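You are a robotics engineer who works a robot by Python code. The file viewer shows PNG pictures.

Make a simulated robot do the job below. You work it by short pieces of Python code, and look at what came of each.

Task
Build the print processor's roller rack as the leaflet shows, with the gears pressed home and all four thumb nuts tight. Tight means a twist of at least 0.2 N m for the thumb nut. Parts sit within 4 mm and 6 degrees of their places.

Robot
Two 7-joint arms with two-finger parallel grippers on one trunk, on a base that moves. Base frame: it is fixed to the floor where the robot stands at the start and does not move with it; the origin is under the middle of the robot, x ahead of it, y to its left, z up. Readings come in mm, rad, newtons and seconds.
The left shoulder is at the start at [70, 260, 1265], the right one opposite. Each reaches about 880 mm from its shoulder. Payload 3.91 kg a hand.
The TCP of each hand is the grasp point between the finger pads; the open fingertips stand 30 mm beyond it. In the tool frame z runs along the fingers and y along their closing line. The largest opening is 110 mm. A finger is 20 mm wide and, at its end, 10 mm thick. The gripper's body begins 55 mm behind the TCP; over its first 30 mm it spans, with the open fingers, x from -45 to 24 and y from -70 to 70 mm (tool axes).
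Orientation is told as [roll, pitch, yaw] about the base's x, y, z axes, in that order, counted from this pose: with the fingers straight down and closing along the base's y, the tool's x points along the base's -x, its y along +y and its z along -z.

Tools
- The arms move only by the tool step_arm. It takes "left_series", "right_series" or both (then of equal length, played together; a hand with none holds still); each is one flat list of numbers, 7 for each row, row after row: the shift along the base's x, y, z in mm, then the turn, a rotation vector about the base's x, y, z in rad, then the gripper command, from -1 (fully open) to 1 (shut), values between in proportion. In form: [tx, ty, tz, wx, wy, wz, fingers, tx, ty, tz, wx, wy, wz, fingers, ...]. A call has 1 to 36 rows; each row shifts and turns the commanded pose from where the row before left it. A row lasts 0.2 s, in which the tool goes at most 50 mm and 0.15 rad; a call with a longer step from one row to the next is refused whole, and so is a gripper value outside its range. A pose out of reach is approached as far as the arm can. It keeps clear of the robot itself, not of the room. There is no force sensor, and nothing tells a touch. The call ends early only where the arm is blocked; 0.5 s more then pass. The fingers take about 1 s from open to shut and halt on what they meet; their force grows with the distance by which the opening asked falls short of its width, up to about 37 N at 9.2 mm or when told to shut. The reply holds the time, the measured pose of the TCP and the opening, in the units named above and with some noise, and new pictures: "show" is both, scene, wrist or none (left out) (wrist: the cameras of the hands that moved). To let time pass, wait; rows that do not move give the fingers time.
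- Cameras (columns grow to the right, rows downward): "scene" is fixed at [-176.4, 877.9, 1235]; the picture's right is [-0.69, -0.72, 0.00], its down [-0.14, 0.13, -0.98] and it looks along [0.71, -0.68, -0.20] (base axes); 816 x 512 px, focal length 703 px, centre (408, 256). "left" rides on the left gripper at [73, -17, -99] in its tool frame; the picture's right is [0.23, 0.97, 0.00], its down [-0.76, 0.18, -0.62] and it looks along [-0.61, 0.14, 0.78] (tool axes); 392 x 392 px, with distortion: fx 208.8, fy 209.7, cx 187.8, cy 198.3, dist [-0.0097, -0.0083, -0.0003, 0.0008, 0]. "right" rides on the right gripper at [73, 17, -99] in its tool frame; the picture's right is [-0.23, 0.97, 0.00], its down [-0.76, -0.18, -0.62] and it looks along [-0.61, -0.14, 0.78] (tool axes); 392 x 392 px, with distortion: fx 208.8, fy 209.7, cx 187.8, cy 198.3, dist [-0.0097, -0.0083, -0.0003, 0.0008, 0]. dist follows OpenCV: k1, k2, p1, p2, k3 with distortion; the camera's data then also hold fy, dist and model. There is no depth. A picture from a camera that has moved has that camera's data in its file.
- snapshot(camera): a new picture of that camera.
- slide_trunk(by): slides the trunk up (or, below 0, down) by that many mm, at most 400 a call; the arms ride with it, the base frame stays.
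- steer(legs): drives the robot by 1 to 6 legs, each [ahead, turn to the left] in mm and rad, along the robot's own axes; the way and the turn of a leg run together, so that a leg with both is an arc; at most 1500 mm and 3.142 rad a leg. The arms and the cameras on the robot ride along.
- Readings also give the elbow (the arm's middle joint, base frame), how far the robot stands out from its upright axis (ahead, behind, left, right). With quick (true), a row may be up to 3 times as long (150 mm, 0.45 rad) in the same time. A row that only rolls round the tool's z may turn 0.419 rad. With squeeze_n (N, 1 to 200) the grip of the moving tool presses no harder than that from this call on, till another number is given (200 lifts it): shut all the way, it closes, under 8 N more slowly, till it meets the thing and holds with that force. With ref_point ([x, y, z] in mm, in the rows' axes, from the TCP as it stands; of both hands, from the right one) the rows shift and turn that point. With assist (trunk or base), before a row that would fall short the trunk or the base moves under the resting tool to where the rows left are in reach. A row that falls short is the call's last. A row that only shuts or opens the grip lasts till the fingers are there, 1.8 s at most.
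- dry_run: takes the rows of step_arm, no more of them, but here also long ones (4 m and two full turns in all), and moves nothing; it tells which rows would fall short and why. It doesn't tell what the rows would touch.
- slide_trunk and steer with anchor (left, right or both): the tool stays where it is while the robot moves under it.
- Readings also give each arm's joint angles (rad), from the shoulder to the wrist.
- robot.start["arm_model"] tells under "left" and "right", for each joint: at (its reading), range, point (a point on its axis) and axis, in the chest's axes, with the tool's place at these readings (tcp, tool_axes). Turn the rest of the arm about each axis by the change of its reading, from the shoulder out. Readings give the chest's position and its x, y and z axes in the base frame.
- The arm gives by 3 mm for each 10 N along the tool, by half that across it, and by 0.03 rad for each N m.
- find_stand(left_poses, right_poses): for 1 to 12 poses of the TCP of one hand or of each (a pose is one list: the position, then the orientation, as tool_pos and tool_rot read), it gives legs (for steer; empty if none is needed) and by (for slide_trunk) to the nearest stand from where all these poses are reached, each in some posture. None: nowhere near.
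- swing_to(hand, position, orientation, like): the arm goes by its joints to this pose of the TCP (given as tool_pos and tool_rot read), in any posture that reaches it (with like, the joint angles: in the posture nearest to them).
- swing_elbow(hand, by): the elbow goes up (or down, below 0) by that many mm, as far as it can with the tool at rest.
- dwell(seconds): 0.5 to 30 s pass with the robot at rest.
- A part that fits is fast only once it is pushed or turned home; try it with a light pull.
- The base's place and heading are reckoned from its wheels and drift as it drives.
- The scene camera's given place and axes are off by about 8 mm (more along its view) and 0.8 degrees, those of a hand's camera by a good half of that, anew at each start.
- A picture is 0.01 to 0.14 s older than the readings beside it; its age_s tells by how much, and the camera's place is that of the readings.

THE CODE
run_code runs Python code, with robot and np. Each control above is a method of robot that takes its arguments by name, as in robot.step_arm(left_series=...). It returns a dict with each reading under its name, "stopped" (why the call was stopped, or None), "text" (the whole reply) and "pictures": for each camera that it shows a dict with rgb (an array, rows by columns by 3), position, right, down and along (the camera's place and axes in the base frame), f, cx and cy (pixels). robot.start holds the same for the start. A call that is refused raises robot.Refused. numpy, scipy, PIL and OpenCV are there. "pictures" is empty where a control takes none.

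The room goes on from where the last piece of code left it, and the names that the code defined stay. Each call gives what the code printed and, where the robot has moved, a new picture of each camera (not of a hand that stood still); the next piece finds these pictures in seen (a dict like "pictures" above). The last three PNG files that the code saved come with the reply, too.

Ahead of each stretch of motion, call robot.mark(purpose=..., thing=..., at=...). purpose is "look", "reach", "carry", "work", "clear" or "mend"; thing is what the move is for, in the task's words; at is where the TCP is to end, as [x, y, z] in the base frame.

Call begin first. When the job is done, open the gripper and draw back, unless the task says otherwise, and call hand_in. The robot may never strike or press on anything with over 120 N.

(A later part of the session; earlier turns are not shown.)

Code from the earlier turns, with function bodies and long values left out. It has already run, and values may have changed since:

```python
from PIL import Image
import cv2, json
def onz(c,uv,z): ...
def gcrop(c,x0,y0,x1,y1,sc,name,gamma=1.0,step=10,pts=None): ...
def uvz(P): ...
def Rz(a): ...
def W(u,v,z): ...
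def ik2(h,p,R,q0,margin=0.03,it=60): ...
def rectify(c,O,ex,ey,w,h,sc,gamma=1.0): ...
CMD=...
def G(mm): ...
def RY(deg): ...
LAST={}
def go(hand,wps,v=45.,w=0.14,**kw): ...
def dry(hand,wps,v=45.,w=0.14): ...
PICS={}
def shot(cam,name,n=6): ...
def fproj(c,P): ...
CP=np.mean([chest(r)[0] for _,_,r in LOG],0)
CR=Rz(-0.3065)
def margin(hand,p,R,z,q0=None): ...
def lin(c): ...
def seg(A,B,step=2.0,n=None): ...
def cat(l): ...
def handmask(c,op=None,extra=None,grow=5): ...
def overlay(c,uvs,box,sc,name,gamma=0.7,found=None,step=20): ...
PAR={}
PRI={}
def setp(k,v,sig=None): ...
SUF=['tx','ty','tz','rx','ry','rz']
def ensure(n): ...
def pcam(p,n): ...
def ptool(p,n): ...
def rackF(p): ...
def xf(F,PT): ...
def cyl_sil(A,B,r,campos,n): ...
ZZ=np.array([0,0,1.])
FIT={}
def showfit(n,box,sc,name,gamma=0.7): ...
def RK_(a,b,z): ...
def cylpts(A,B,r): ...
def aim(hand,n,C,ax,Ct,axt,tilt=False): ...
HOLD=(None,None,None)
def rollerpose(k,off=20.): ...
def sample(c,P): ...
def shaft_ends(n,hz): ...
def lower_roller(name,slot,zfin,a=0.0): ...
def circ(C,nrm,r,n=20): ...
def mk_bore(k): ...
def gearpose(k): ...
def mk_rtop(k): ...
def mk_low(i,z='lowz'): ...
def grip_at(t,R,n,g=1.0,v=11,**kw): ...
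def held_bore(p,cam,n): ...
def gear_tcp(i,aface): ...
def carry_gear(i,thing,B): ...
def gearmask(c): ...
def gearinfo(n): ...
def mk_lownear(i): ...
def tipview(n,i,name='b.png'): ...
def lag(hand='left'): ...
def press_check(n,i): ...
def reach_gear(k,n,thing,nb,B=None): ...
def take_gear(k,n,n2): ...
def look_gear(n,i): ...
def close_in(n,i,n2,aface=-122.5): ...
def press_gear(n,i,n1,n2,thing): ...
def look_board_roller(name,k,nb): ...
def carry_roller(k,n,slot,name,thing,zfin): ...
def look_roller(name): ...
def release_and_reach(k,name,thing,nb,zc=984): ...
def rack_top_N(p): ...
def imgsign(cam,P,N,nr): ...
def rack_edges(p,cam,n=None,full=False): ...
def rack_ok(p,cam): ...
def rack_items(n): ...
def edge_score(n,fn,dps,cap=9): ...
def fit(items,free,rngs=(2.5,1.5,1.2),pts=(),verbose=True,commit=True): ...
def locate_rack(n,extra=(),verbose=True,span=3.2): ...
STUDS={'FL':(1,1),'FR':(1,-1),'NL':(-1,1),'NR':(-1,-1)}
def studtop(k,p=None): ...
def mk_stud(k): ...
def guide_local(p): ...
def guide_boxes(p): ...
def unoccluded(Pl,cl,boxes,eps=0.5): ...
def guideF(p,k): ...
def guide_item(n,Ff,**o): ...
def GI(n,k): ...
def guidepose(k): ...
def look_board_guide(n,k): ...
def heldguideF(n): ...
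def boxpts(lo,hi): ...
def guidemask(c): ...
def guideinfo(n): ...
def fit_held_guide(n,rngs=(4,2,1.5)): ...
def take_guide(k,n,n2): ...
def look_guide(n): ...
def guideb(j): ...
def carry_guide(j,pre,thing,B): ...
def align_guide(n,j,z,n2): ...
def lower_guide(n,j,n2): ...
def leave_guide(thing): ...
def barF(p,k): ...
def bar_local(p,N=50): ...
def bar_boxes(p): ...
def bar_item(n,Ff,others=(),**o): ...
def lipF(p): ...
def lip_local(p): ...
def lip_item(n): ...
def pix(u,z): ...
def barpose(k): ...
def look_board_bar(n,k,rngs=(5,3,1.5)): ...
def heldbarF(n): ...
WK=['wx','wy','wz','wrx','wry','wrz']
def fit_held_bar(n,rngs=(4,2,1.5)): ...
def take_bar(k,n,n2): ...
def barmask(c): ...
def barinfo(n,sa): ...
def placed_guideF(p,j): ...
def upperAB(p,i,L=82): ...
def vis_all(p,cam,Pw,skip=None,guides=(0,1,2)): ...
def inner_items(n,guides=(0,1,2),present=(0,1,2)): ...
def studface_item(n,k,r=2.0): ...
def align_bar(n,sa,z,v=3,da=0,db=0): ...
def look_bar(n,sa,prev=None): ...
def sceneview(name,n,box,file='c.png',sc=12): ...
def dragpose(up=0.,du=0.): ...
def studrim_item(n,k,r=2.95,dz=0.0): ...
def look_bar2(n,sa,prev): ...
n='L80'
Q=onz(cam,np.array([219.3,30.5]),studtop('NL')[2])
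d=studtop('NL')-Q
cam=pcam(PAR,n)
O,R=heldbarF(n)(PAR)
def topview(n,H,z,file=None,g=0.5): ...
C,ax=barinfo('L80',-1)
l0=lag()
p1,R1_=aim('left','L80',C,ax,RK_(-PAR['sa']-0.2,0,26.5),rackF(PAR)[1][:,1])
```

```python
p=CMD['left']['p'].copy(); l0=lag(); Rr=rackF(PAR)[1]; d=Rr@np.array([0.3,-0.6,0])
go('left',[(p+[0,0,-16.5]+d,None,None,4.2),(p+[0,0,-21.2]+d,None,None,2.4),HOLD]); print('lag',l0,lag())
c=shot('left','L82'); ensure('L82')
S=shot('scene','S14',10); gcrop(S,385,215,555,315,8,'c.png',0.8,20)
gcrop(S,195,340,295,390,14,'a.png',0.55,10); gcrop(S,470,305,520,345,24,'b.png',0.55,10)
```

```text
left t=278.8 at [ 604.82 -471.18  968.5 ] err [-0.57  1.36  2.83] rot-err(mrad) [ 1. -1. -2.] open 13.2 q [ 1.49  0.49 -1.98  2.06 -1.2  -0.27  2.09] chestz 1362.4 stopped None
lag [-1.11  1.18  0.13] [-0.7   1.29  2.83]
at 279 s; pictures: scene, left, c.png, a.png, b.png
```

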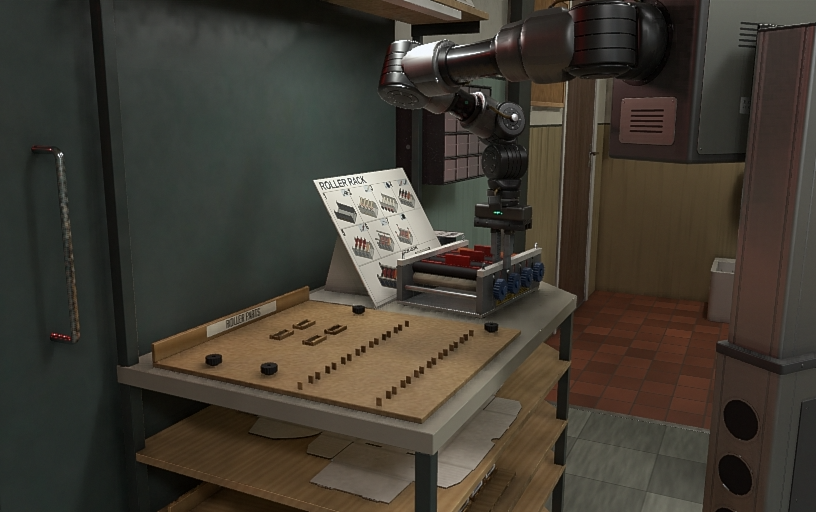

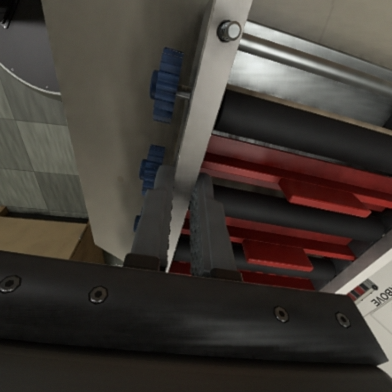

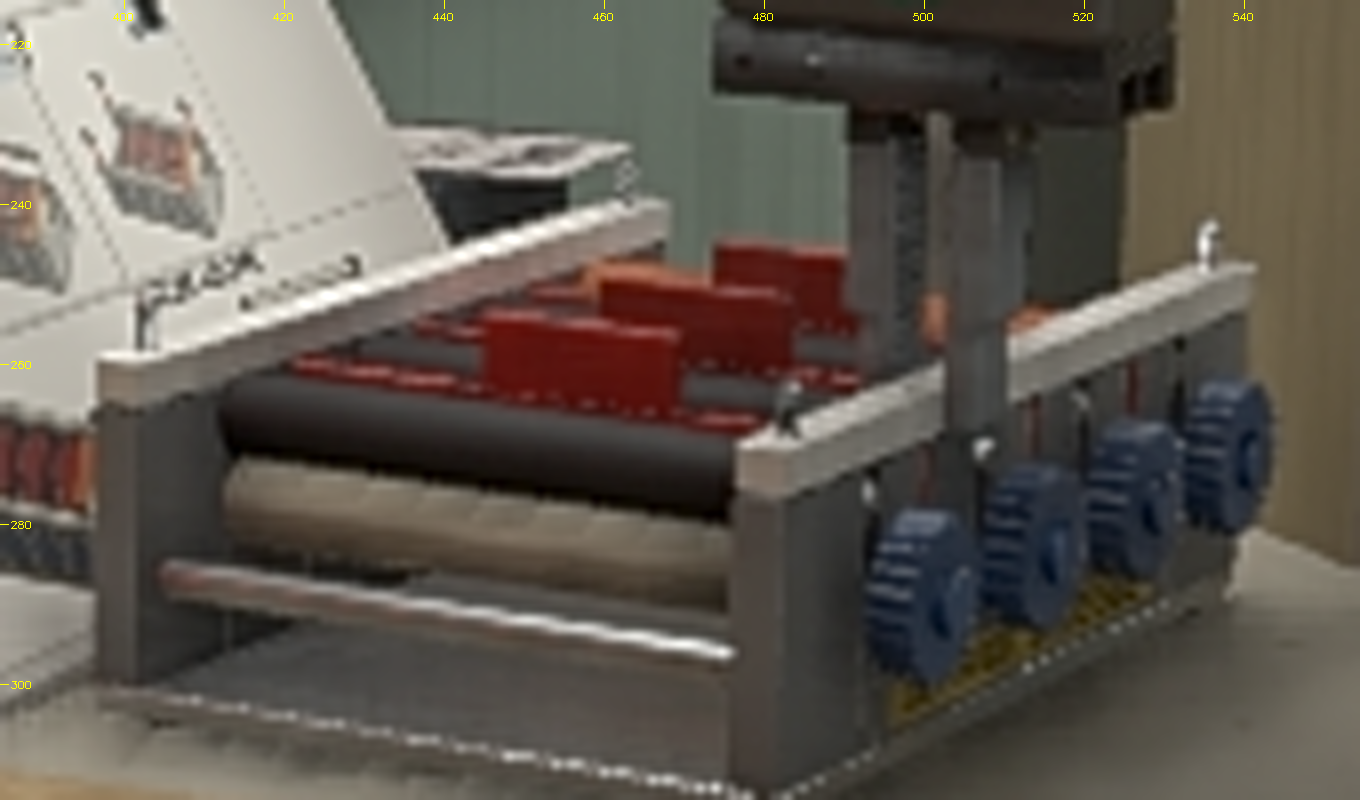

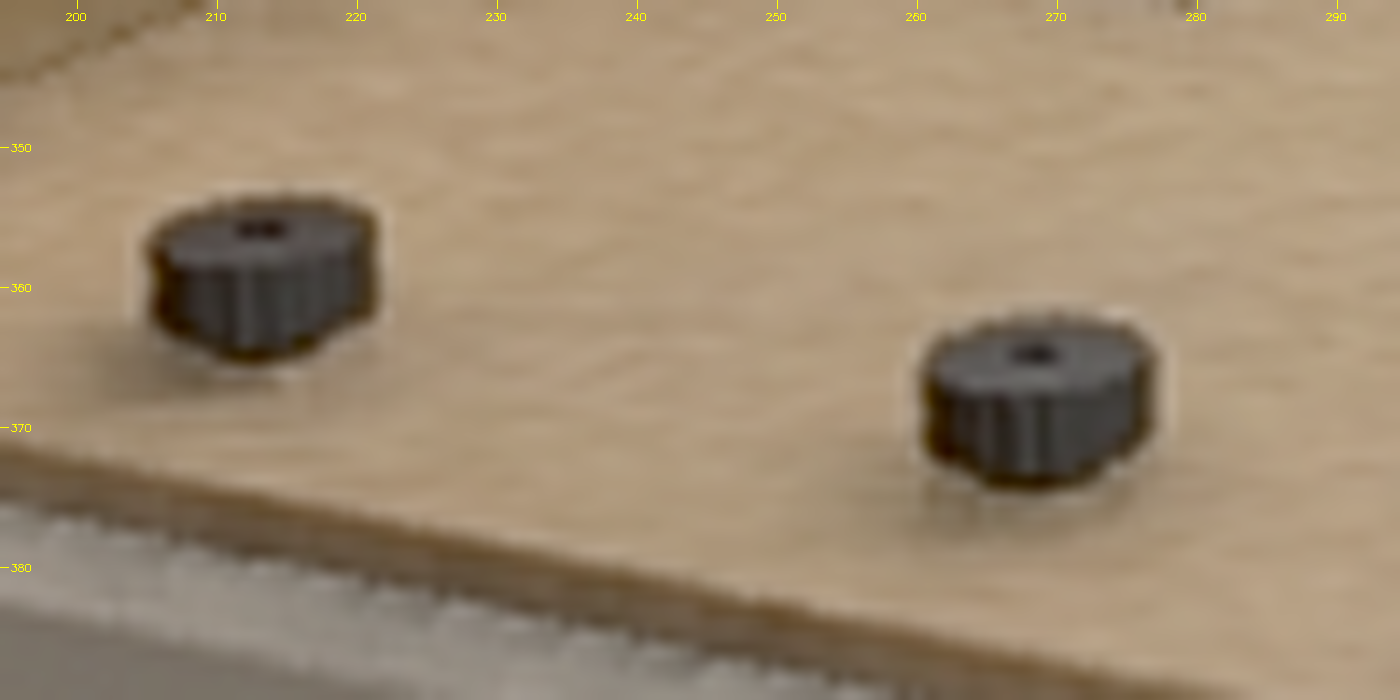

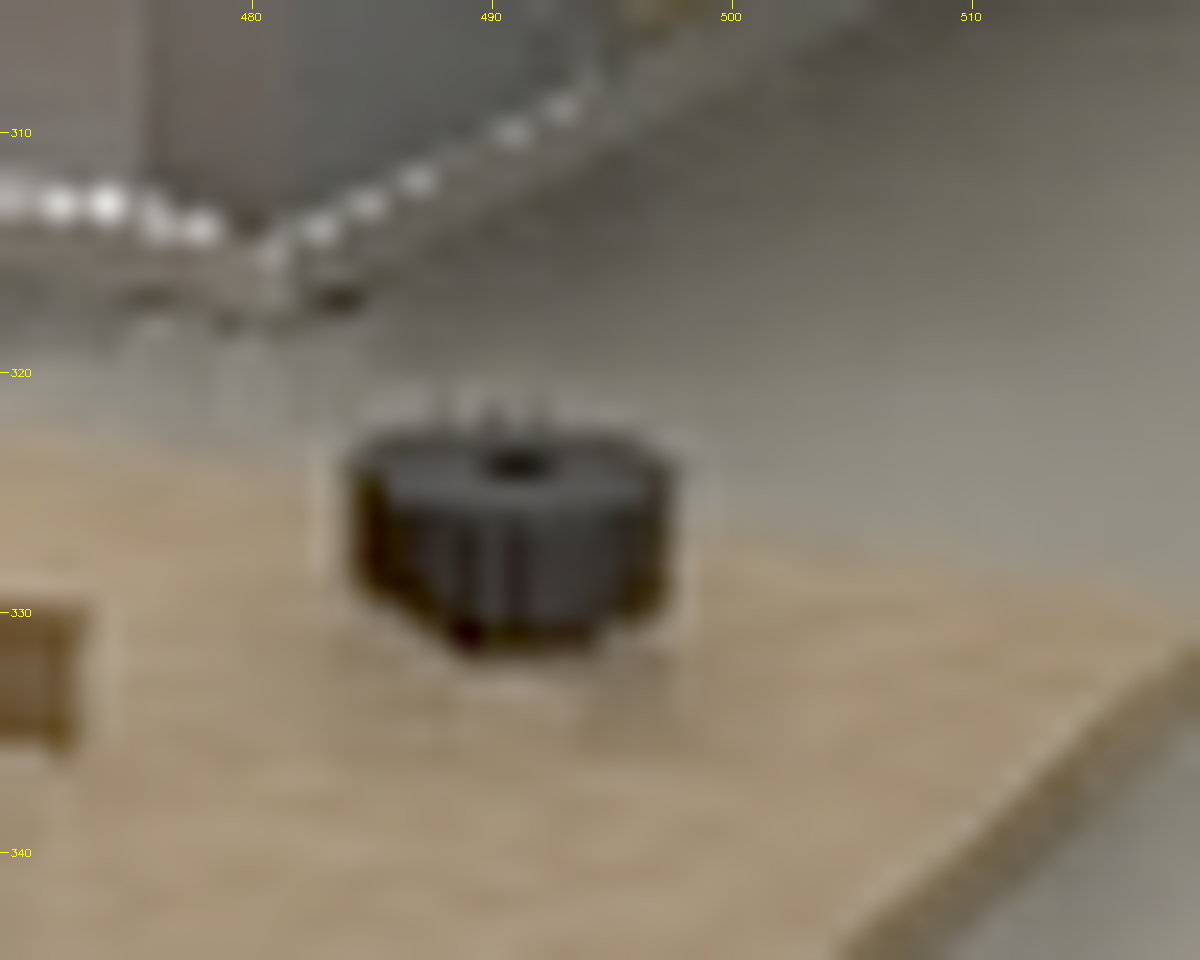

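```python
for k,v,s in [('nR',12.7,1),('nH',15,1.5),('nB',4,1.5),('nr',2.8,0.6),('NAu',557.7,3),('NAv',-284.7,3),('NBu',783.7,3),('NBv',76.2,3),('NCu',886.5,3),('NCv',83.5,3),('NDu',835,3),('NDv',-277,3)]: setp(k,v,s)
def nutF(p,k): return W(p[k+'u'],p[k+'v'],p['bz0']),np.eye(3)
def nut_pts(p,F,cam):
    O,R=F; z=R[:,2]
    l=[circ(O+z*p['nH'],z,p['nR'],48),circ(O+z*p['nH'],z,p['nr'],16),circ(O+z*p['nB'],z,p['nR'],48),cyl_sil(O+z*(p['nB']+1),O+z*(p['nH']-1),p['nR'],cam['position'],5)]
    return cat(l)
def nut_item(n,Ff,**o):
    fn=lambda p,cam,n=None: nut_pts(p,Ff(p),cam)
    def ok(p,cam):
        O,R=Ff(p); P=fn(p,cam)[0]; k=np.ones(len(P),bool); Pb=P[64:112]; rad=Pb-O; rad-=np.outer(rad@R[:,2],R[:,2])
        k[64:112]=(rad*(cam['position']-Pb)).sum(1)>0; return k
    return (n,fn,dict(ok=ok,minG=3,**o))
its=[nut_item(n,lambda p:nutF(p,'NA')) for n in('L65','L66','L67')]+[nut_item(n,lambda p:nutF(p,'ND')) for n in('L63','L39','L33','L20','L27')]
its+=[nut_item('S14',lambda p,k=k:nutF(p,k)) for k in('NA','NB','NC','ND')]
fit(its,['nR','nH','nB','nr']+[k+s for k in('NA','NB','NC','ND') for s in'uv'],rngs=(4,3,2,1.5))
def around(n,P,h,sc,file,g=0.5):
    uv=fproj(pcam(PAR,n),P)[0]; H,Wd=PICS[n]['rgb'].shape[:2]; x0=int(np.clip(uv[0]-h,0,Wd-2*h)); y0=int(np.clip(uv[1]-h,0,H-2*h)); showfit(n,(x0,y0,x0+2*h,y0+2*h),sc,file,g); return np.array(Image.open(file))
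ims=[around(n,nutF(PAR,k)[0]+[0,0,8],22,11,'a.png') for n,k in[('L66','NA'),('L63','ND'),('L39','ND'),('L20','ND'),('S14','NB'),('S14','NC')]]
Image.fromarray(np.vstack([np.hstack(ims[:3]),np.hstack(ims[3:])])).save('a.png')
gcrop(PICS['L72'],220,20,392,290,5,'b.png',1.0,0)
```

```text
nR=12.61(0.04) nH=13.40(0.09) nB=3.88(0.11) nr=2.90(0.07) NAu=556.64(0.13) NAv=-286.08(0.11) NBu=785.52(0.32) NBv=75.86(0.37) NCu=888.79(0.35) NCv=83.10(0.38) NDu=835.40(0.06) NDv=-277.11(0.11)
rms [('L65', 97, 0.23), ('L66', 98, 0.19), ('L67', 98, 0.25), ('L63', 97, 0.23), ('L39', 98, 0.24), ('L33', 97, 0.23), ('L20', 97, 0.31), ('L27', 17, 0.18), ('S14', 98, 0.81), ('S14', 98, 0.24), ('S14', 98, 0.22), ('S14', 98, 0.27)] pts
at 279 s; pictures: a.png, b.png
```

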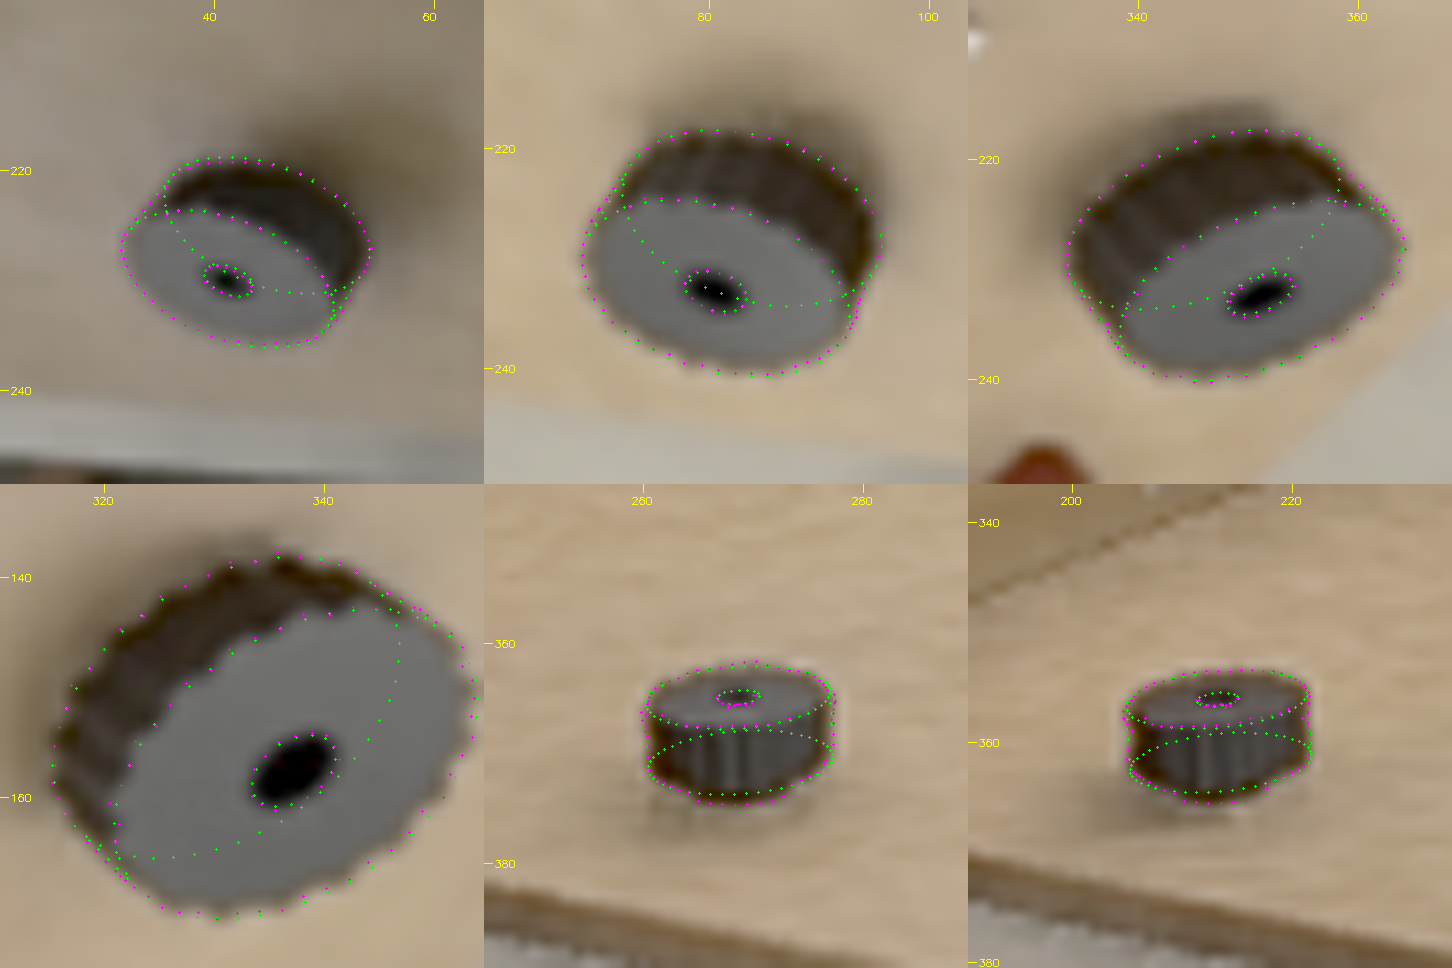

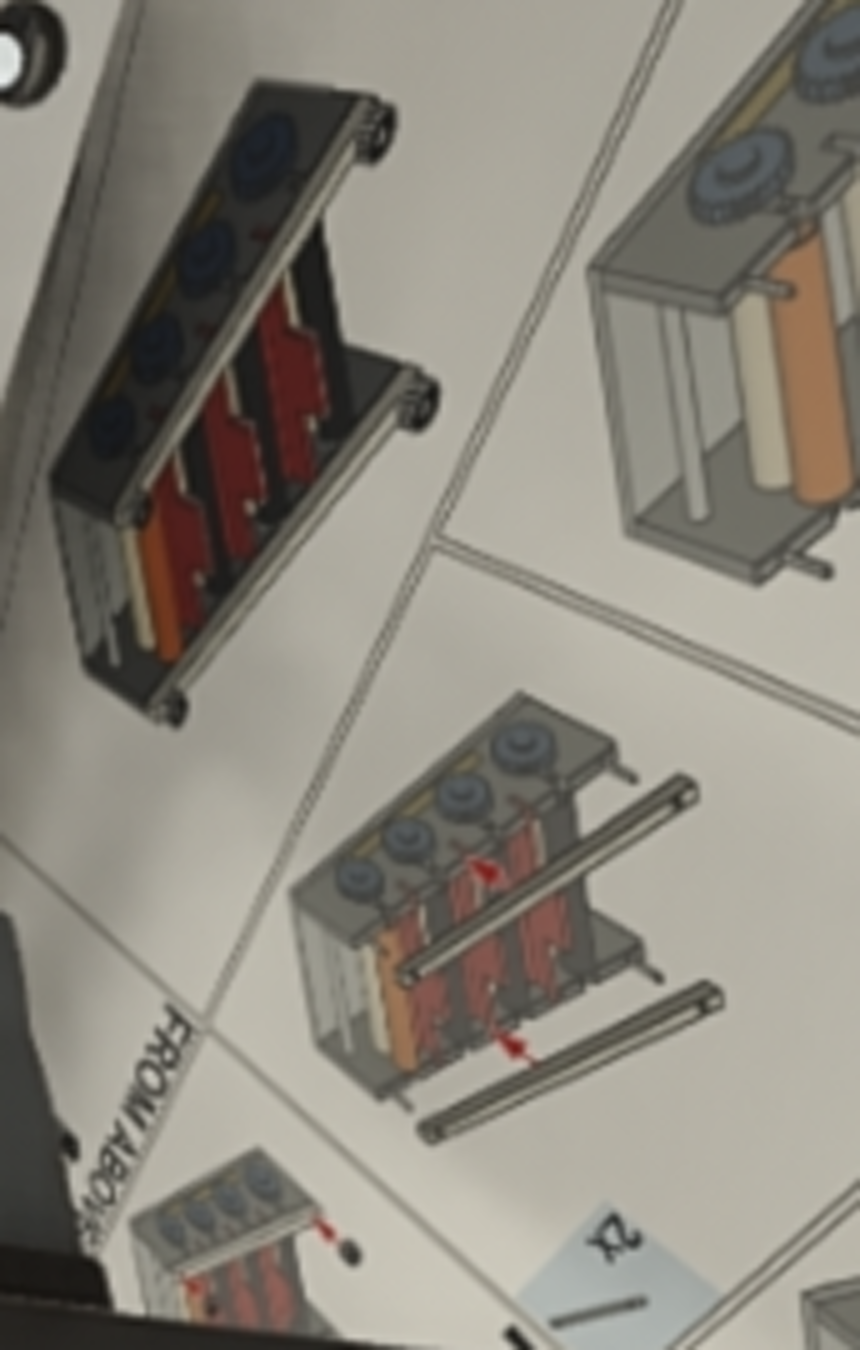

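```python
NZ=33.3
def j7at(P,y,z=1362):
    q,ep,er=ik2('left',CR.T@(P-np.r_[CP[:2],z]),CR.T@RY(y),np.array([1.5,0.5,-1.95,1.8,-1.2,0,np.radians(y+186)+0.3]),0.0,80); return q.round(2),round(ep,1)
for k in STUDS: print(k,uvz(studtop(k)),j7at(studtop(k)+[0,0,35],-150))
for k in('NA','NB','NC','ND'): print(k,j7at(nutF(PAR,k)[0]+[0,0,NZ],-150))
t=nutF(PAR,'NA')[0]+[0,0,NZ]; p=CMD['left']['p'].copy()
for y in(-110,-130):
    wps=[(p+[0,0,35],None,None),(W(605,-370,1002),RY(y+10),G(40)),(W(580,-315,975),RY(y),None),(t+[0,0,40],None,None,35),(t+[0,0,22],None,None,12),(t,None,None)]
    print(y,dry('left',wps))
print([margin('left',P,RY(-120),1362) for P in (W(605,-370,1002),W(580,-315,975),t+[0,0,40],t+[0,0,22],t)])
```

```text
FL [ 801.29 -409.04  962.29] (array([ 1.61,  0.77, -2.02,  1.61, -1.15,  0.01,  0.45]), np.float64(0.0))
FR [ 773.62 -676.98  962.29] (array([ 1.51, -0.06, -2.15,  0.58, -1.18,  0.44,  0.35]), np.float64(0.1))
NL [ 612.68 -389.56  962.29] (array([ 1.54,  0.72, -1.99,  2.3 , -1.25, -0.3 ,  1.14]), np.float64(0.0))
NR [ 585.   -657.5   962.29] (array([ 1.54,  0.05, -1.9 ,  1.49, -1.24, -0.  ,  1.05]), np.float64(0.0))
NA (array([ 1.19,  0.88, -2.12,  2.3 , -1.03, -0.73,  0.89]), np.float64(0.0))
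NB (array([ 1.34,  1.55, -2.3 ,  1.31, -0.63,  0.21, -0.52]), np.float64(0.0))
NC (array([ 1.15,  1.24, -2.28,  0.71, -0.57,  0.63, -0.51]), np.float64(0.0))
ND (array([ 1.4 ,  0.96, -2.1 ,  1.44, -0.89, -0.02,  0.11]), np.float64(0.0))
-110 every row is in reach
-130 every row is in reach
[0.15, 0.05, 0.05, 0.1, 0.2]
at 279 s; pictures: scene
```

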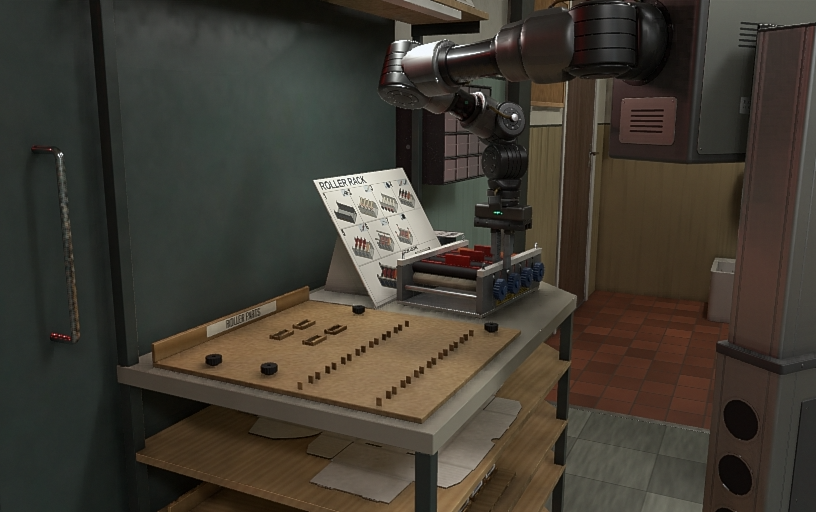

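```python
def look_board_nut(n,k):
    c=shot('left',n); ensure(n)
    for s_ in('u','v'): PRI[k+s_]=(PAR[k+s_],3)
    fit([nut_item(n,lambda p:nutF(p,k))],[k+'u',k+'v'],rngs=(6,4,2.5,1.5)); print('tool-target',uvz(ptool(PAR,n)[0]-nutF(PAR,k)[0]-[0,0,NZ])); around(n,nutF(PAR,k)[0]+[0,0,8],60,7,'a.png')
t=nutF(PAR,'NA')[0]+[0,0,NZ]; p=CMD['left']['p'].copy()
robot.mark(purpose='clear',thing='second tie bar',at=list(p+[0,0,37]))
go('left',[(None,None,G(21)),(p+[0,0,12],None,None,12),(p+[0,0,37],None,None,30)],quiet=True)
robot.mark(purpose='reach',thing='first thumb nut',at=list(t))
BB=W(-0.5,0.5,1.0)
wps=[(W(605,-370,1002),RY(-96),G(38)),(W(578,-312,972),None,None),(t+[0,0,38]-BB,None,None,32),(t+[0,0,20]-BB,None,None,9),HOLD]
txt=dry('left',wps); print(txt); assert 'every row' in txt
go('left',wps); look_board_nut('L83','NA')
```

```text
every row is in reach
left t=283.1 at [ 556.29 -284.95  910.7 ] err [-0.85  1.63  0.1 ] rot-err(mrad) [ 2. -0.  0.] open 38.1 q [ 1.22  0.89 -2.1   2.36 -1.1  -0.72  1.91] chestz 1364.4 stopped None
NAu=557.06(0.08) NAv=-284.82(0.09)
rms [('L83', 94, 0.48)] pts 
tool-target [-0.65 -0.04 19.85]
at 283 s; pictures: scene, left, a.png
```

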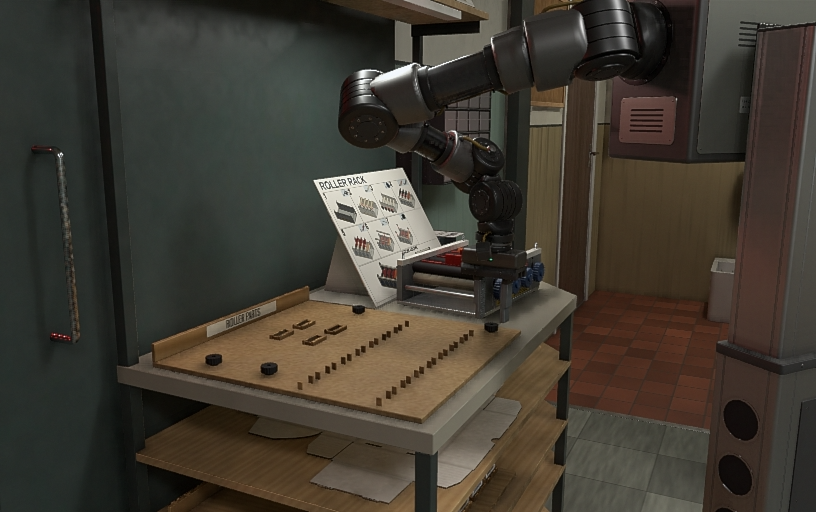

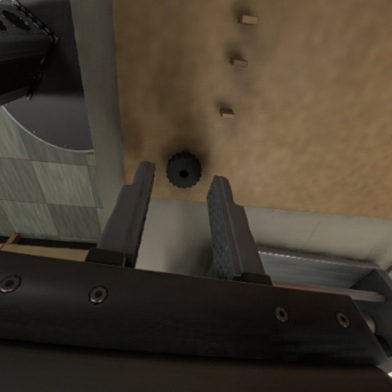

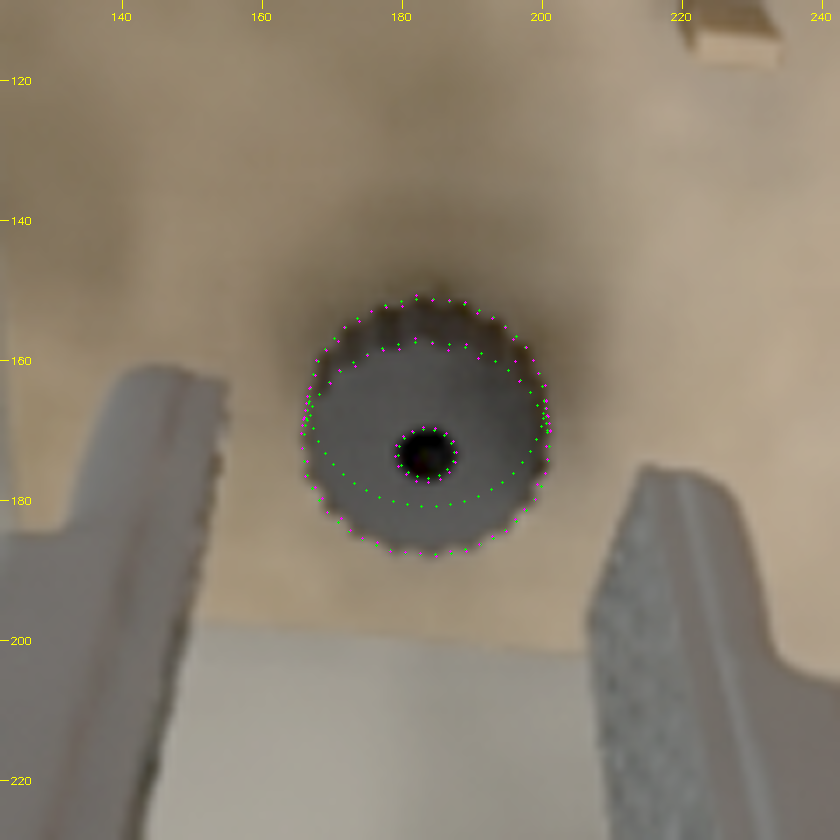

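```python
def heldnutF(n):
    def F(p):
        t,R=ptool(p,n); return t+R@np.array([p['mx'],p['my'],p['mz']]),R@np.diag([1,-1,-1.])
    return F
def fit_held_nut(n,rngs=(3,2,1.5),verbose=True):
    fit([nut_item(n,heldnutF(n),mask=handmask(PICS[n],grow=3))],['mx','my','mz'],rngs=rngs,verbose=verbose)
def take_nut(k,n,n2,R=None):
    t=nutF(PAR,k)[0]+[0,0,NZ]; grip_at(t,R,n,v=10,squeeze_n=24)
    c=shot('left',n2); ensure(n2); tt,RR=ptool(PAR,n2); q=RR.T@(nutF(PAR,k)[0]-tt); print('expected',q)
    for kk,v,sg in [('mx',q[0],1.0),('my',0,0.3),('mz',q[2],0.7)]: setp(kk,v,sg)
    fit_held_nut(n2); around(n2,heldnutF(n2)(PAR)[0]+[0,0,8],60,7,'a.png')
take_nut('NA','L83','L84')
print(LAST['r']['text'])
```

```text
left t=285.8 at [ 559.42 -283.96  890.9 ] err [-0.07  0.26  1.41] rot-err(mrad) [0. 0. 0.] open 24.3 q [ 1.16  0.9  -2.08  2.29 -1.04 -0.73  1.8 ] chestz 1364.4 stopped None
grip offset [2.47 0.95 0.05]
expected [-1.15 -1.61 32.94]
mx=-2.80(0.32) my=0.02(0.12) mz=32.53(0.46)
rms [('L84', 58, 0.48)] pts 
clock: 285.8
left_tool_pos: [622.8, -75.5, 890.9]
left_tool_rot: [0.0, 0.0, -1.326]
left_opening: 24.3
left_joint angles: [1.155, 0.904, -2.082, 2.292, -1.038, -0.728, 1.805]
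left_elbow: [726.4, 124.5, 1246.7]
right_tool_pos: [593.7, -526.6, 1228.8]
right_tool_rot: [-0.002, 0.0, -0.306]
right_opening: 110.2
right_joint angles: [1.951, 0.34, -1.497, 2.34, -1.456, 0.394, -2.676]
right_elbow: [560.4, -763.3, 1501.1]
left joints allow a turn about the tool's z of: [4.712, -1.047]
trunk travel left (down, up): [-873.0, 67.0]
robot x, y, heading: [278.8, -302.4, -0.307]
stands out: [490.0, 284.0, 618.0, 426.0]
chest position: [280.3, -300.4, 1364.4]
chest axes: [[0.9534, -0.3018, -0.0001], [0.3018, 0.9534, -0.0002], [0.0002, 0.0001, 1.0]]
at 286 s; pictures: scene, left, a.png
```

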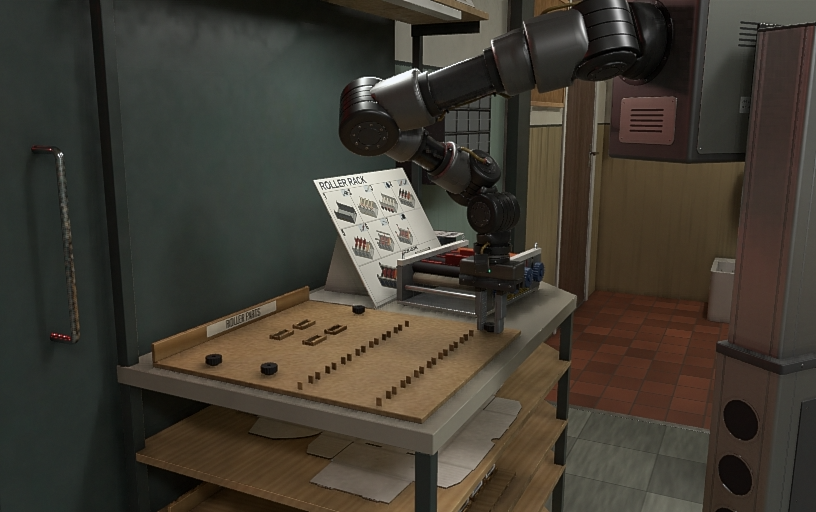

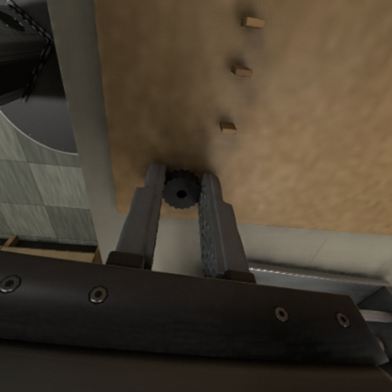

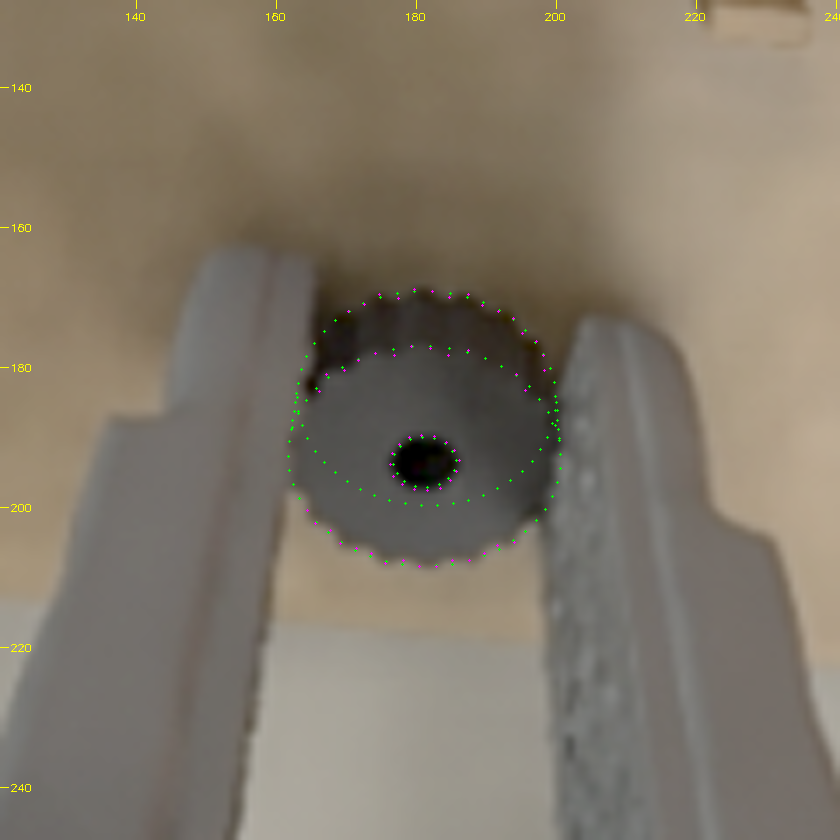

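```python
for k in('PN','PF'):
    setp(k+'a',0,0.4); setp(k+'b',0,0.4); setp(k+'y',0,2.5)
def placed_barF(p,k):
    O,R=rackF(p); return O+R@np.array([(1 if k=='PF' else -1)*p['sa']+p[k+'a'],p[k+'b'],0.85]),R@Rz(np.pi/2+p[k+'y']/1000)
def nutmask(c):
    c['mask']=handmask(c,extra=[cylpts(np.array([PAR['mx'],PAR['my'],PAR['mz']-4]),np.array([PAR['mx'],PAR['my'],PAR['mz']-14]),13.2)],grow=3)
def nutpose(k,up,R,m=None):
    m=np.array([PAR['mx'],PAR['my'],PAR['mz']]) if m is None else m
    return studtop(k)+[0,0,0.95+up]-R@m
R=RY(-72); p=CMD['left']['p'].copy(); BB=W(-0.8,0.3,1.0)
robot.mark(purpose='carry',thing='first thumb nut',at=list(nutpose('NL',0,R)))
wps=[(p+[0,0,10],None,None,10),(W(566,-296,940),RY(-92),None,40),(W(583,-322,985),RY(-83),None),(W(603,-362,1015),RY(-74),None),(nutpose('NL',22,R)-BB,R,None,16),HOLD]
txt=dry('left',wps); print(txt); assert 'every row' in txt
go('left',wps); n='L85'; c=shot('left',n); ensure(n); fit_held_nut(n,(2,1.5)); nutmask(c)
cam=pcam(PAR,n)
P=np.vstack([mk_stud('NL')(PAR,cam)[0],xf(placed_barF(PAR,'PN'),bar_local(PAR,100))[0],xf(placed_barF(PAR,'PF'),bar_local(PAR,100))[0]])
overlay(c,fproj(cam,P),(100,90,300,290),6,'a.png')
```

```text
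every row is in reach
left t=288.3 at [ 611.61 -383.83 1015.7 ] err [-0.99  3.37 -1.06] rot-err(mrad) [-4.  1. -2.] open 24.3 q [ 1.62  0.72 -2.02  2.35 -1.23 -0.27  2.54] chestz 1360.9 stopped None
mx=-2.98(0.33) my=-0.08(0.12) mz=32.39(0.46)
rms [('L85', 60, 0.55)] pts
at 288 s; pictures: scene, left, a.png
```

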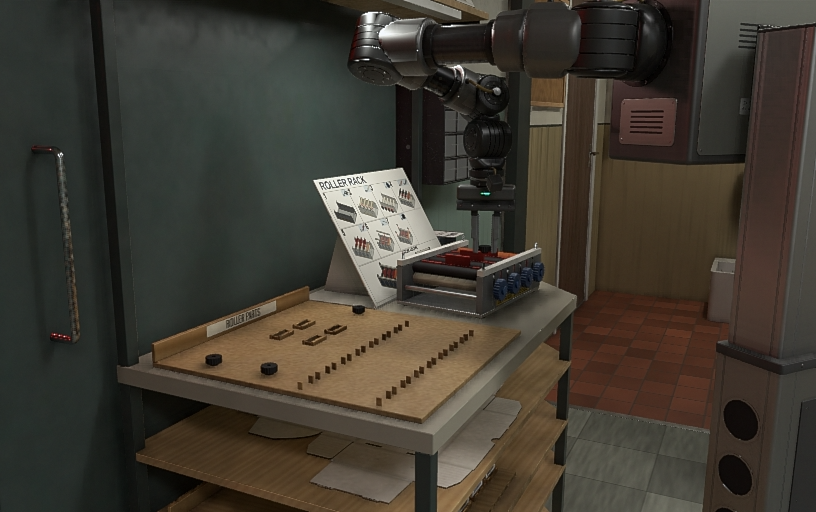

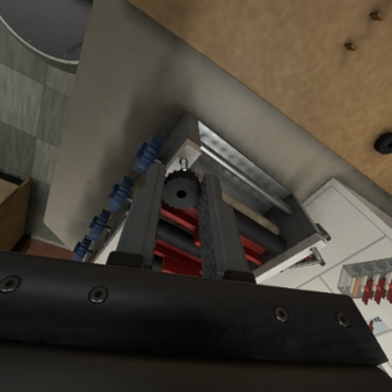

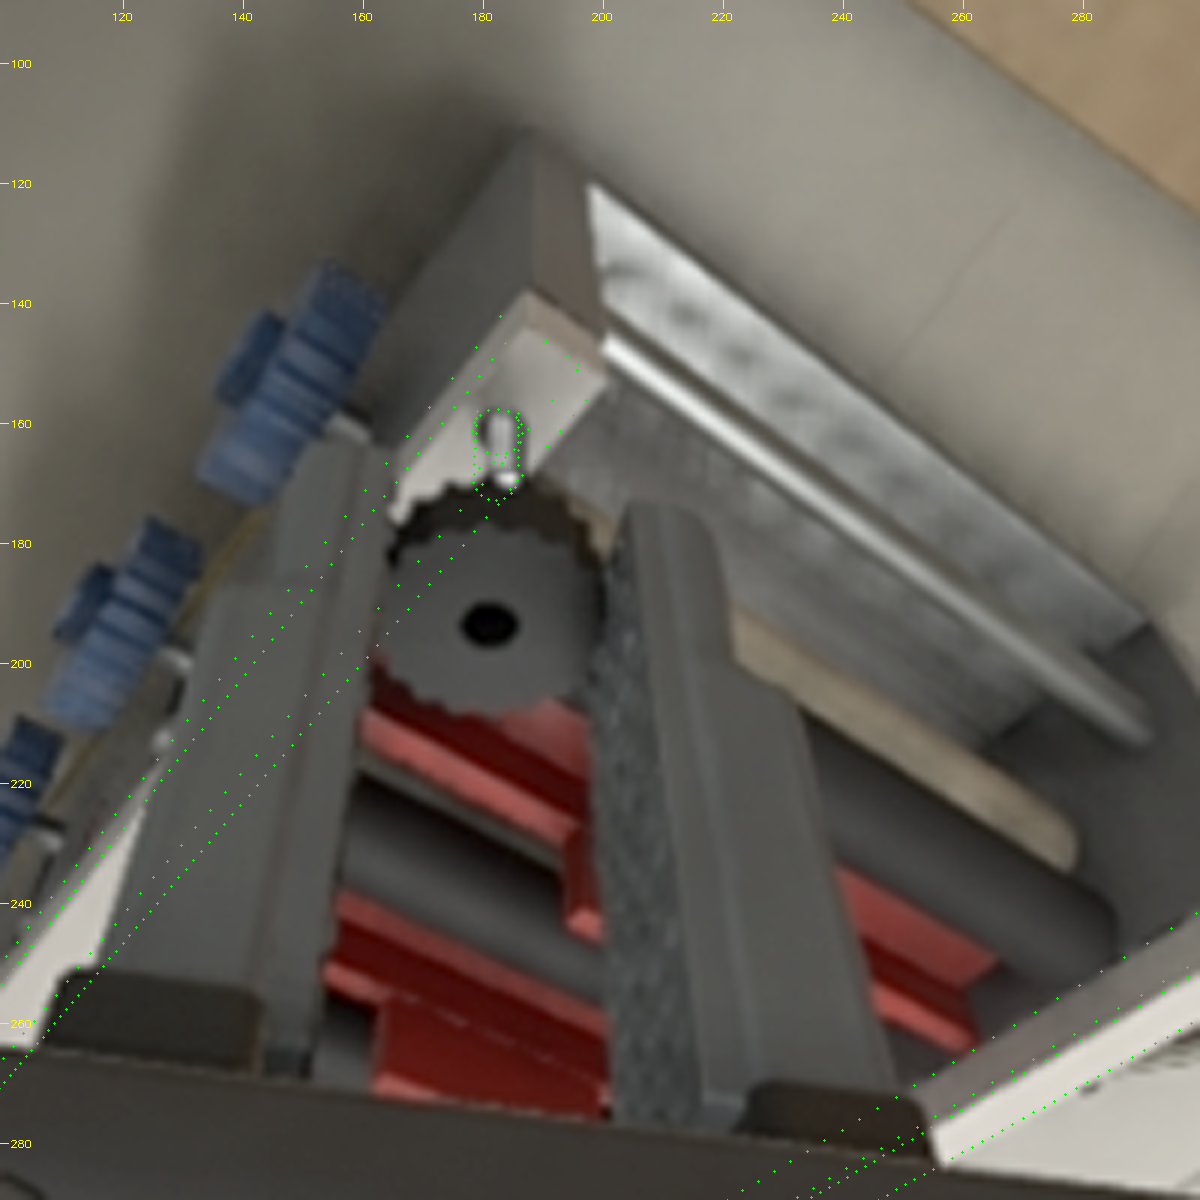

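```python
def bar_items(n,extra_boxes=True):
    its=[]
    for k in('PN','PF'):
        fn=lambda p,cam,n=None,k=k: xf(placed_barF(p,k),barP_local(p))
        def ok(p,cam,k=k):
            O,R=placed_barF(p,k); Pl=barP_local(p)[0]; cl=(cam['position']-O)@R
            g=unoccluded(Pl,cl,bar_boxes(p),0.2)
            bx=[([s*p['sb']-3.2,-3.2,0],[s*p['sb']+3.2,3.2,25.7]) for s in(1,-1)]
            for s,key in((1,k[1]+'L'),(-1,k[1]+'R')):
                if key in NUTS: bx.append(([s*p['sb']-13,-13,11.5+NUTS[key]+3],[s*p['sb']+13,13,11.5+NUTS[key]+14]))
            g&=unoccluded(Pl,cl,bx,-0.6)
            Pw=Pl@R.T+O
            for j in range(3):
                O2,R2=placed_guideF(p,j); g&=unoccluded((Pw-O2)@R2,(cam['position']-O2)@R2,guide_boxes(p),-1.2)
            return g
        its.append((n,fn,dict(ok=ok,minG=4)))
    return its
NUTS={}
def barP_local(p):
    L,w,h=p['bL'],p['bW'],p['bH']; l=[]
    xs=np.r_[np.arange(-L+1.5,-105,1.5),np.arange(-105,105,5),np.arange(105,L-1,1.5)]
    for s in(1,-1):
        for z in(h,0): l.append((np.c_[xs,np.full(len(xs),s*w),np.full(len(xs),z)],np.tile([1.,0,0],(len(xs),1))))
        l.append(seg([s*L,-w+1.5,h],[s*L,w-1.5,h],n=10)); l.append(seg([s*L,-w+1.5,0],[s*L,w-1.5,0],n=6))
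    return cat(l)
_vis_all0=vis_all
def vis_all(p,cam,Pw,skip=None,guides=(0,1,2)):
    k=_vis_all0(p,cam,Pw,skip,guides)
    for b in BARS_ON:
        O,R=placed_barF(p,b); k&=unoccluded((Pw-O)@R,(cam['position']-O)@R,bar_boxes(p),-1.2)
    return k
BARS_ON=['PN','PF']
# bar offsets from the pictures taken while each bar was seated
for n,k,key,w0 in[('L82','NL','PN',dict(wx=-52.6,wy=0.05,wz=31.2,wrx=0,wry=1.6,wrz=3)),('L74','FL','PF',dict(wx=-52.5,wy=-0.1,wz=32.3,wrx=0,wry=0.6,wrz=0))]:
    for kk,v in w0.items(): setp(kk,v,{'wx':1,'wy':0.3,'wz':0.3}.get(kk,3))
    fit([bar_item(n,heldbarF(n),mask=handmask(PICS[n],grow=3)|(np.hypot(*(np.mgrid[:392,:392]-np.array([28,234])[:,None,None]))<12))],WK,rngs=(2,1.5))
    setp('sx',0,1); setp('sy',0,1)
    def fn(p,cam,n_=None,n=n):
        O,R=heldbarF(n)(p); return circ(O+R@np.array([p['sb']+p['sx'],p['sy'],25.65]),R[:,2],2.0,32)
    D=FIT['D']; fit([(n,fn,dict(nomask=True,minG=5))],['sx','sy'],rngs=(3,2,1.2)); FIT['D']+=D; showfit(n,(206,6,256,56),14,'a.png' if n=='L82' else 'b.png')
    print(key,'seen-end offset of bar: a',PAR['sy'],'b',-PAR['sx'])
n='L85'
for s in SUF[:3]: PRI[n+'_'+s]=(0,1.0)
fit(bar_items(n)+inner_items(n),[n+'*'],rngs=(3,2,1.5))
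showfit(n,(100,90,392,290),5,'c.png')
```

```text
wx=-52.79(0.12) wy=0.05(0.09) wz=31.18(0.28) wrx=-0.44(2.93) wry=1.69(2.91) wrz=2.28(1.19)
rms [('L82', 51, 0.22)] pts 
sx=0.36(0.05) sy=-0.81(0.05)
rms [('L82', 32, 0.07)] pts 
PN seen-end offset of bar: a -0.8148040322610419 b -0.3579128063651147
wx=-52.64(0.12) wy=-0.11(0.09) wz=32.36(0.28) wrx=-0.52(2.95) wry=0.35(2.92) wrz=-0.04(1.21)
rms [('L74', 52, 0.24)] pts 
sx=0.88(0.05) sy=-0.50(0.05)
rms [('L74', 32, 0.09)] pts 
PF seen-end offset of bar: a -0.5042628007233488 b -0.8782209656833175
L85_tx=-0.32(0.10) L85_ty=-0.57(0.18) L85_tz=0.04(0.28) L85_rx=-2.85(1.09) L85_ry=0.67(1.21) L85_rz=-0.34(0.78)
rms [('L85', 90, 0.2), ('L85', 130, 0.15), ('L85', 33, 1.39), ('L85', 27, 0.13), ('L85', 32, 0.84), ('L85', 3, 0.69)] pts
at 288 s; pictures: a.png, b.png, c.png
```

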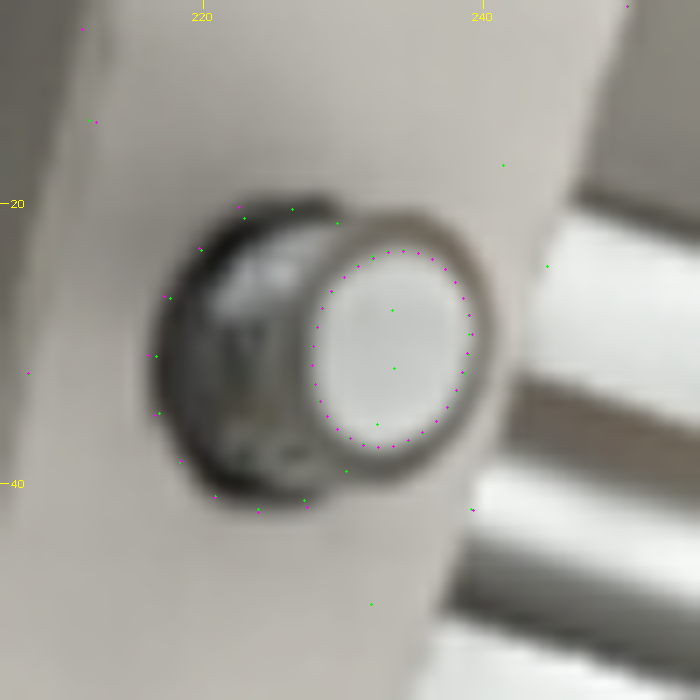

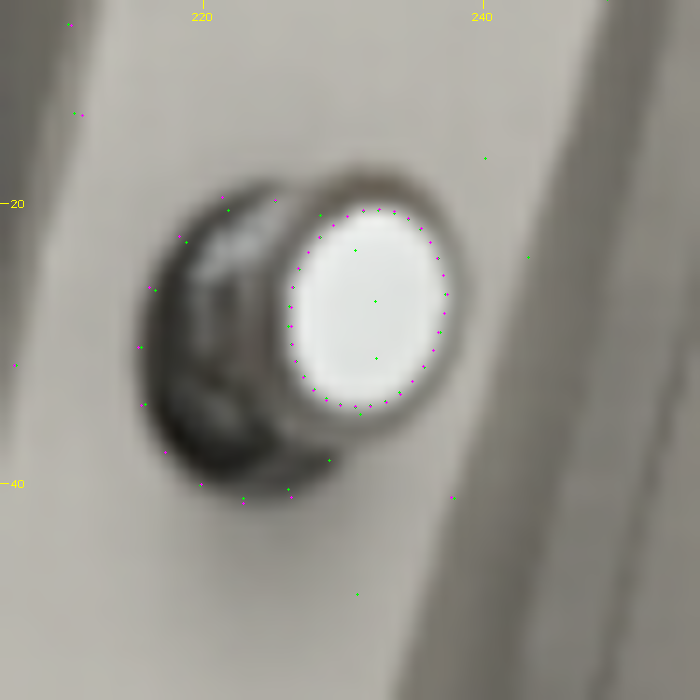

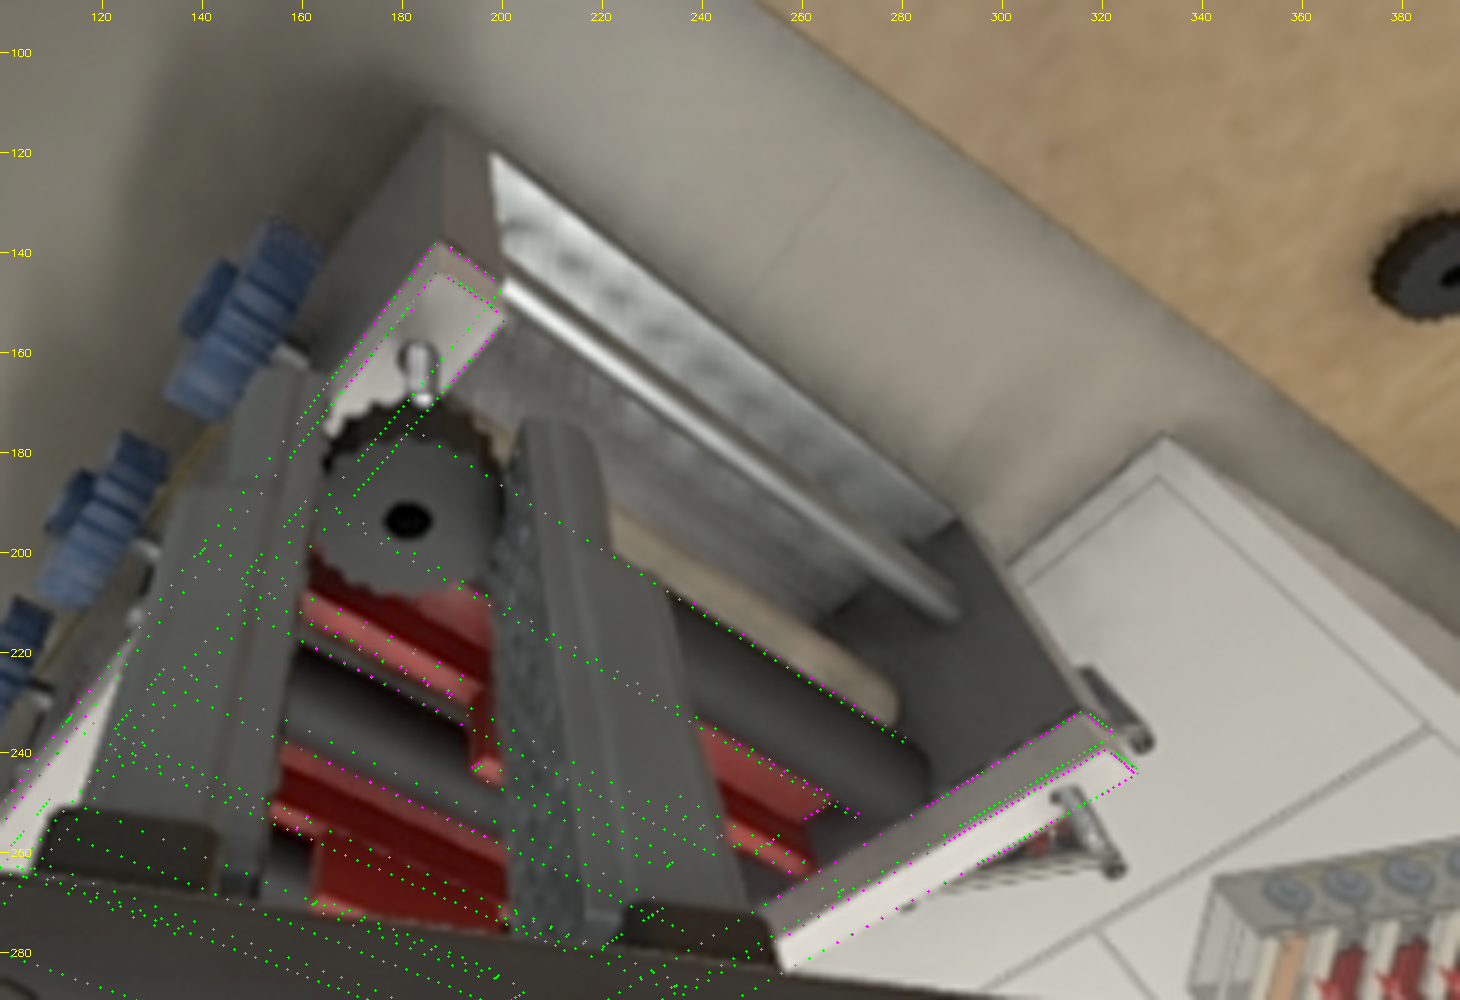

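```python
setp('PNa',-0.35,0.35); setp('PNb',-0.3,0.3); setp('PFa',-0.2,0.35); setp('PFb',-0.5,0.3)
def stud_item(n,k):
    def fn(p,cam,n=None):
        C=studtop(k,p); return cat([circ(C,ZZ,2.95,16),cyl_sil(C-ZZ*11,C-ZZ*1,2.95,cam['position'],8)])
    def ok(p,cam):
        P=fn(p,cam)[0]; C=studtop(k,p); g=np.ones(len(P),bool); g[:16]=((P[:16]-C)*(cam['position']-C)).sum(1)<0; return g
    return (n,fn,dict(ok=ok,minG=4,sig=0.5))
def nutinfo(n,k):
    O,R=heldnutF(n)(PAR); d=O-studtop(k)-[0,0,0.95]; print('nut - stud top (rack axes)',d@rackF(PAR)[1]); return d
n='L85'
fit(bar_items(n)+inner_items(n)+[stud_item(n,'NL'),stud_item(n,'FL')],[n+'*','PNa','PNb','PNy','PFa','PFb','PFy'],rngs=(1.5,1.2)); nutinfo(n,'NL')
showfit(n,(165,135,205,175),22,'a.png',0.9); showfit(n,(295,225,335,265),22,'b.png',0.9)
```

```text
L85_tx=-0.48(0.24) L85_ty=-1.14(0.20) L85_tz=0.13(0.30) L85_rx=-0.86(1.21) L85_ry=-0.03(1.25) L85_rz=-0.26(0.88) PNa=-0.32(0.22) PNb=-0.61(0.18) PNy=-0.88(1.20) PFa=0.06(0.27) PFb=-1.04(0.19) PFy=-1.18(2.02)
rms [('L85', 89, 0.16), ('L85', 128, 0.14), ('L85', 33, 0.88), ('L85', 27, 0.14), ('L85', 32, 0.79), ('L85', 3, 0.47), ('L85', 15, 0.14), ('L85', 24, 0.4)] pts 
nut - stud top (rack axes) [-2.36  1.04 20.74]
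at 288 s; pictures: a.png, b.png
```

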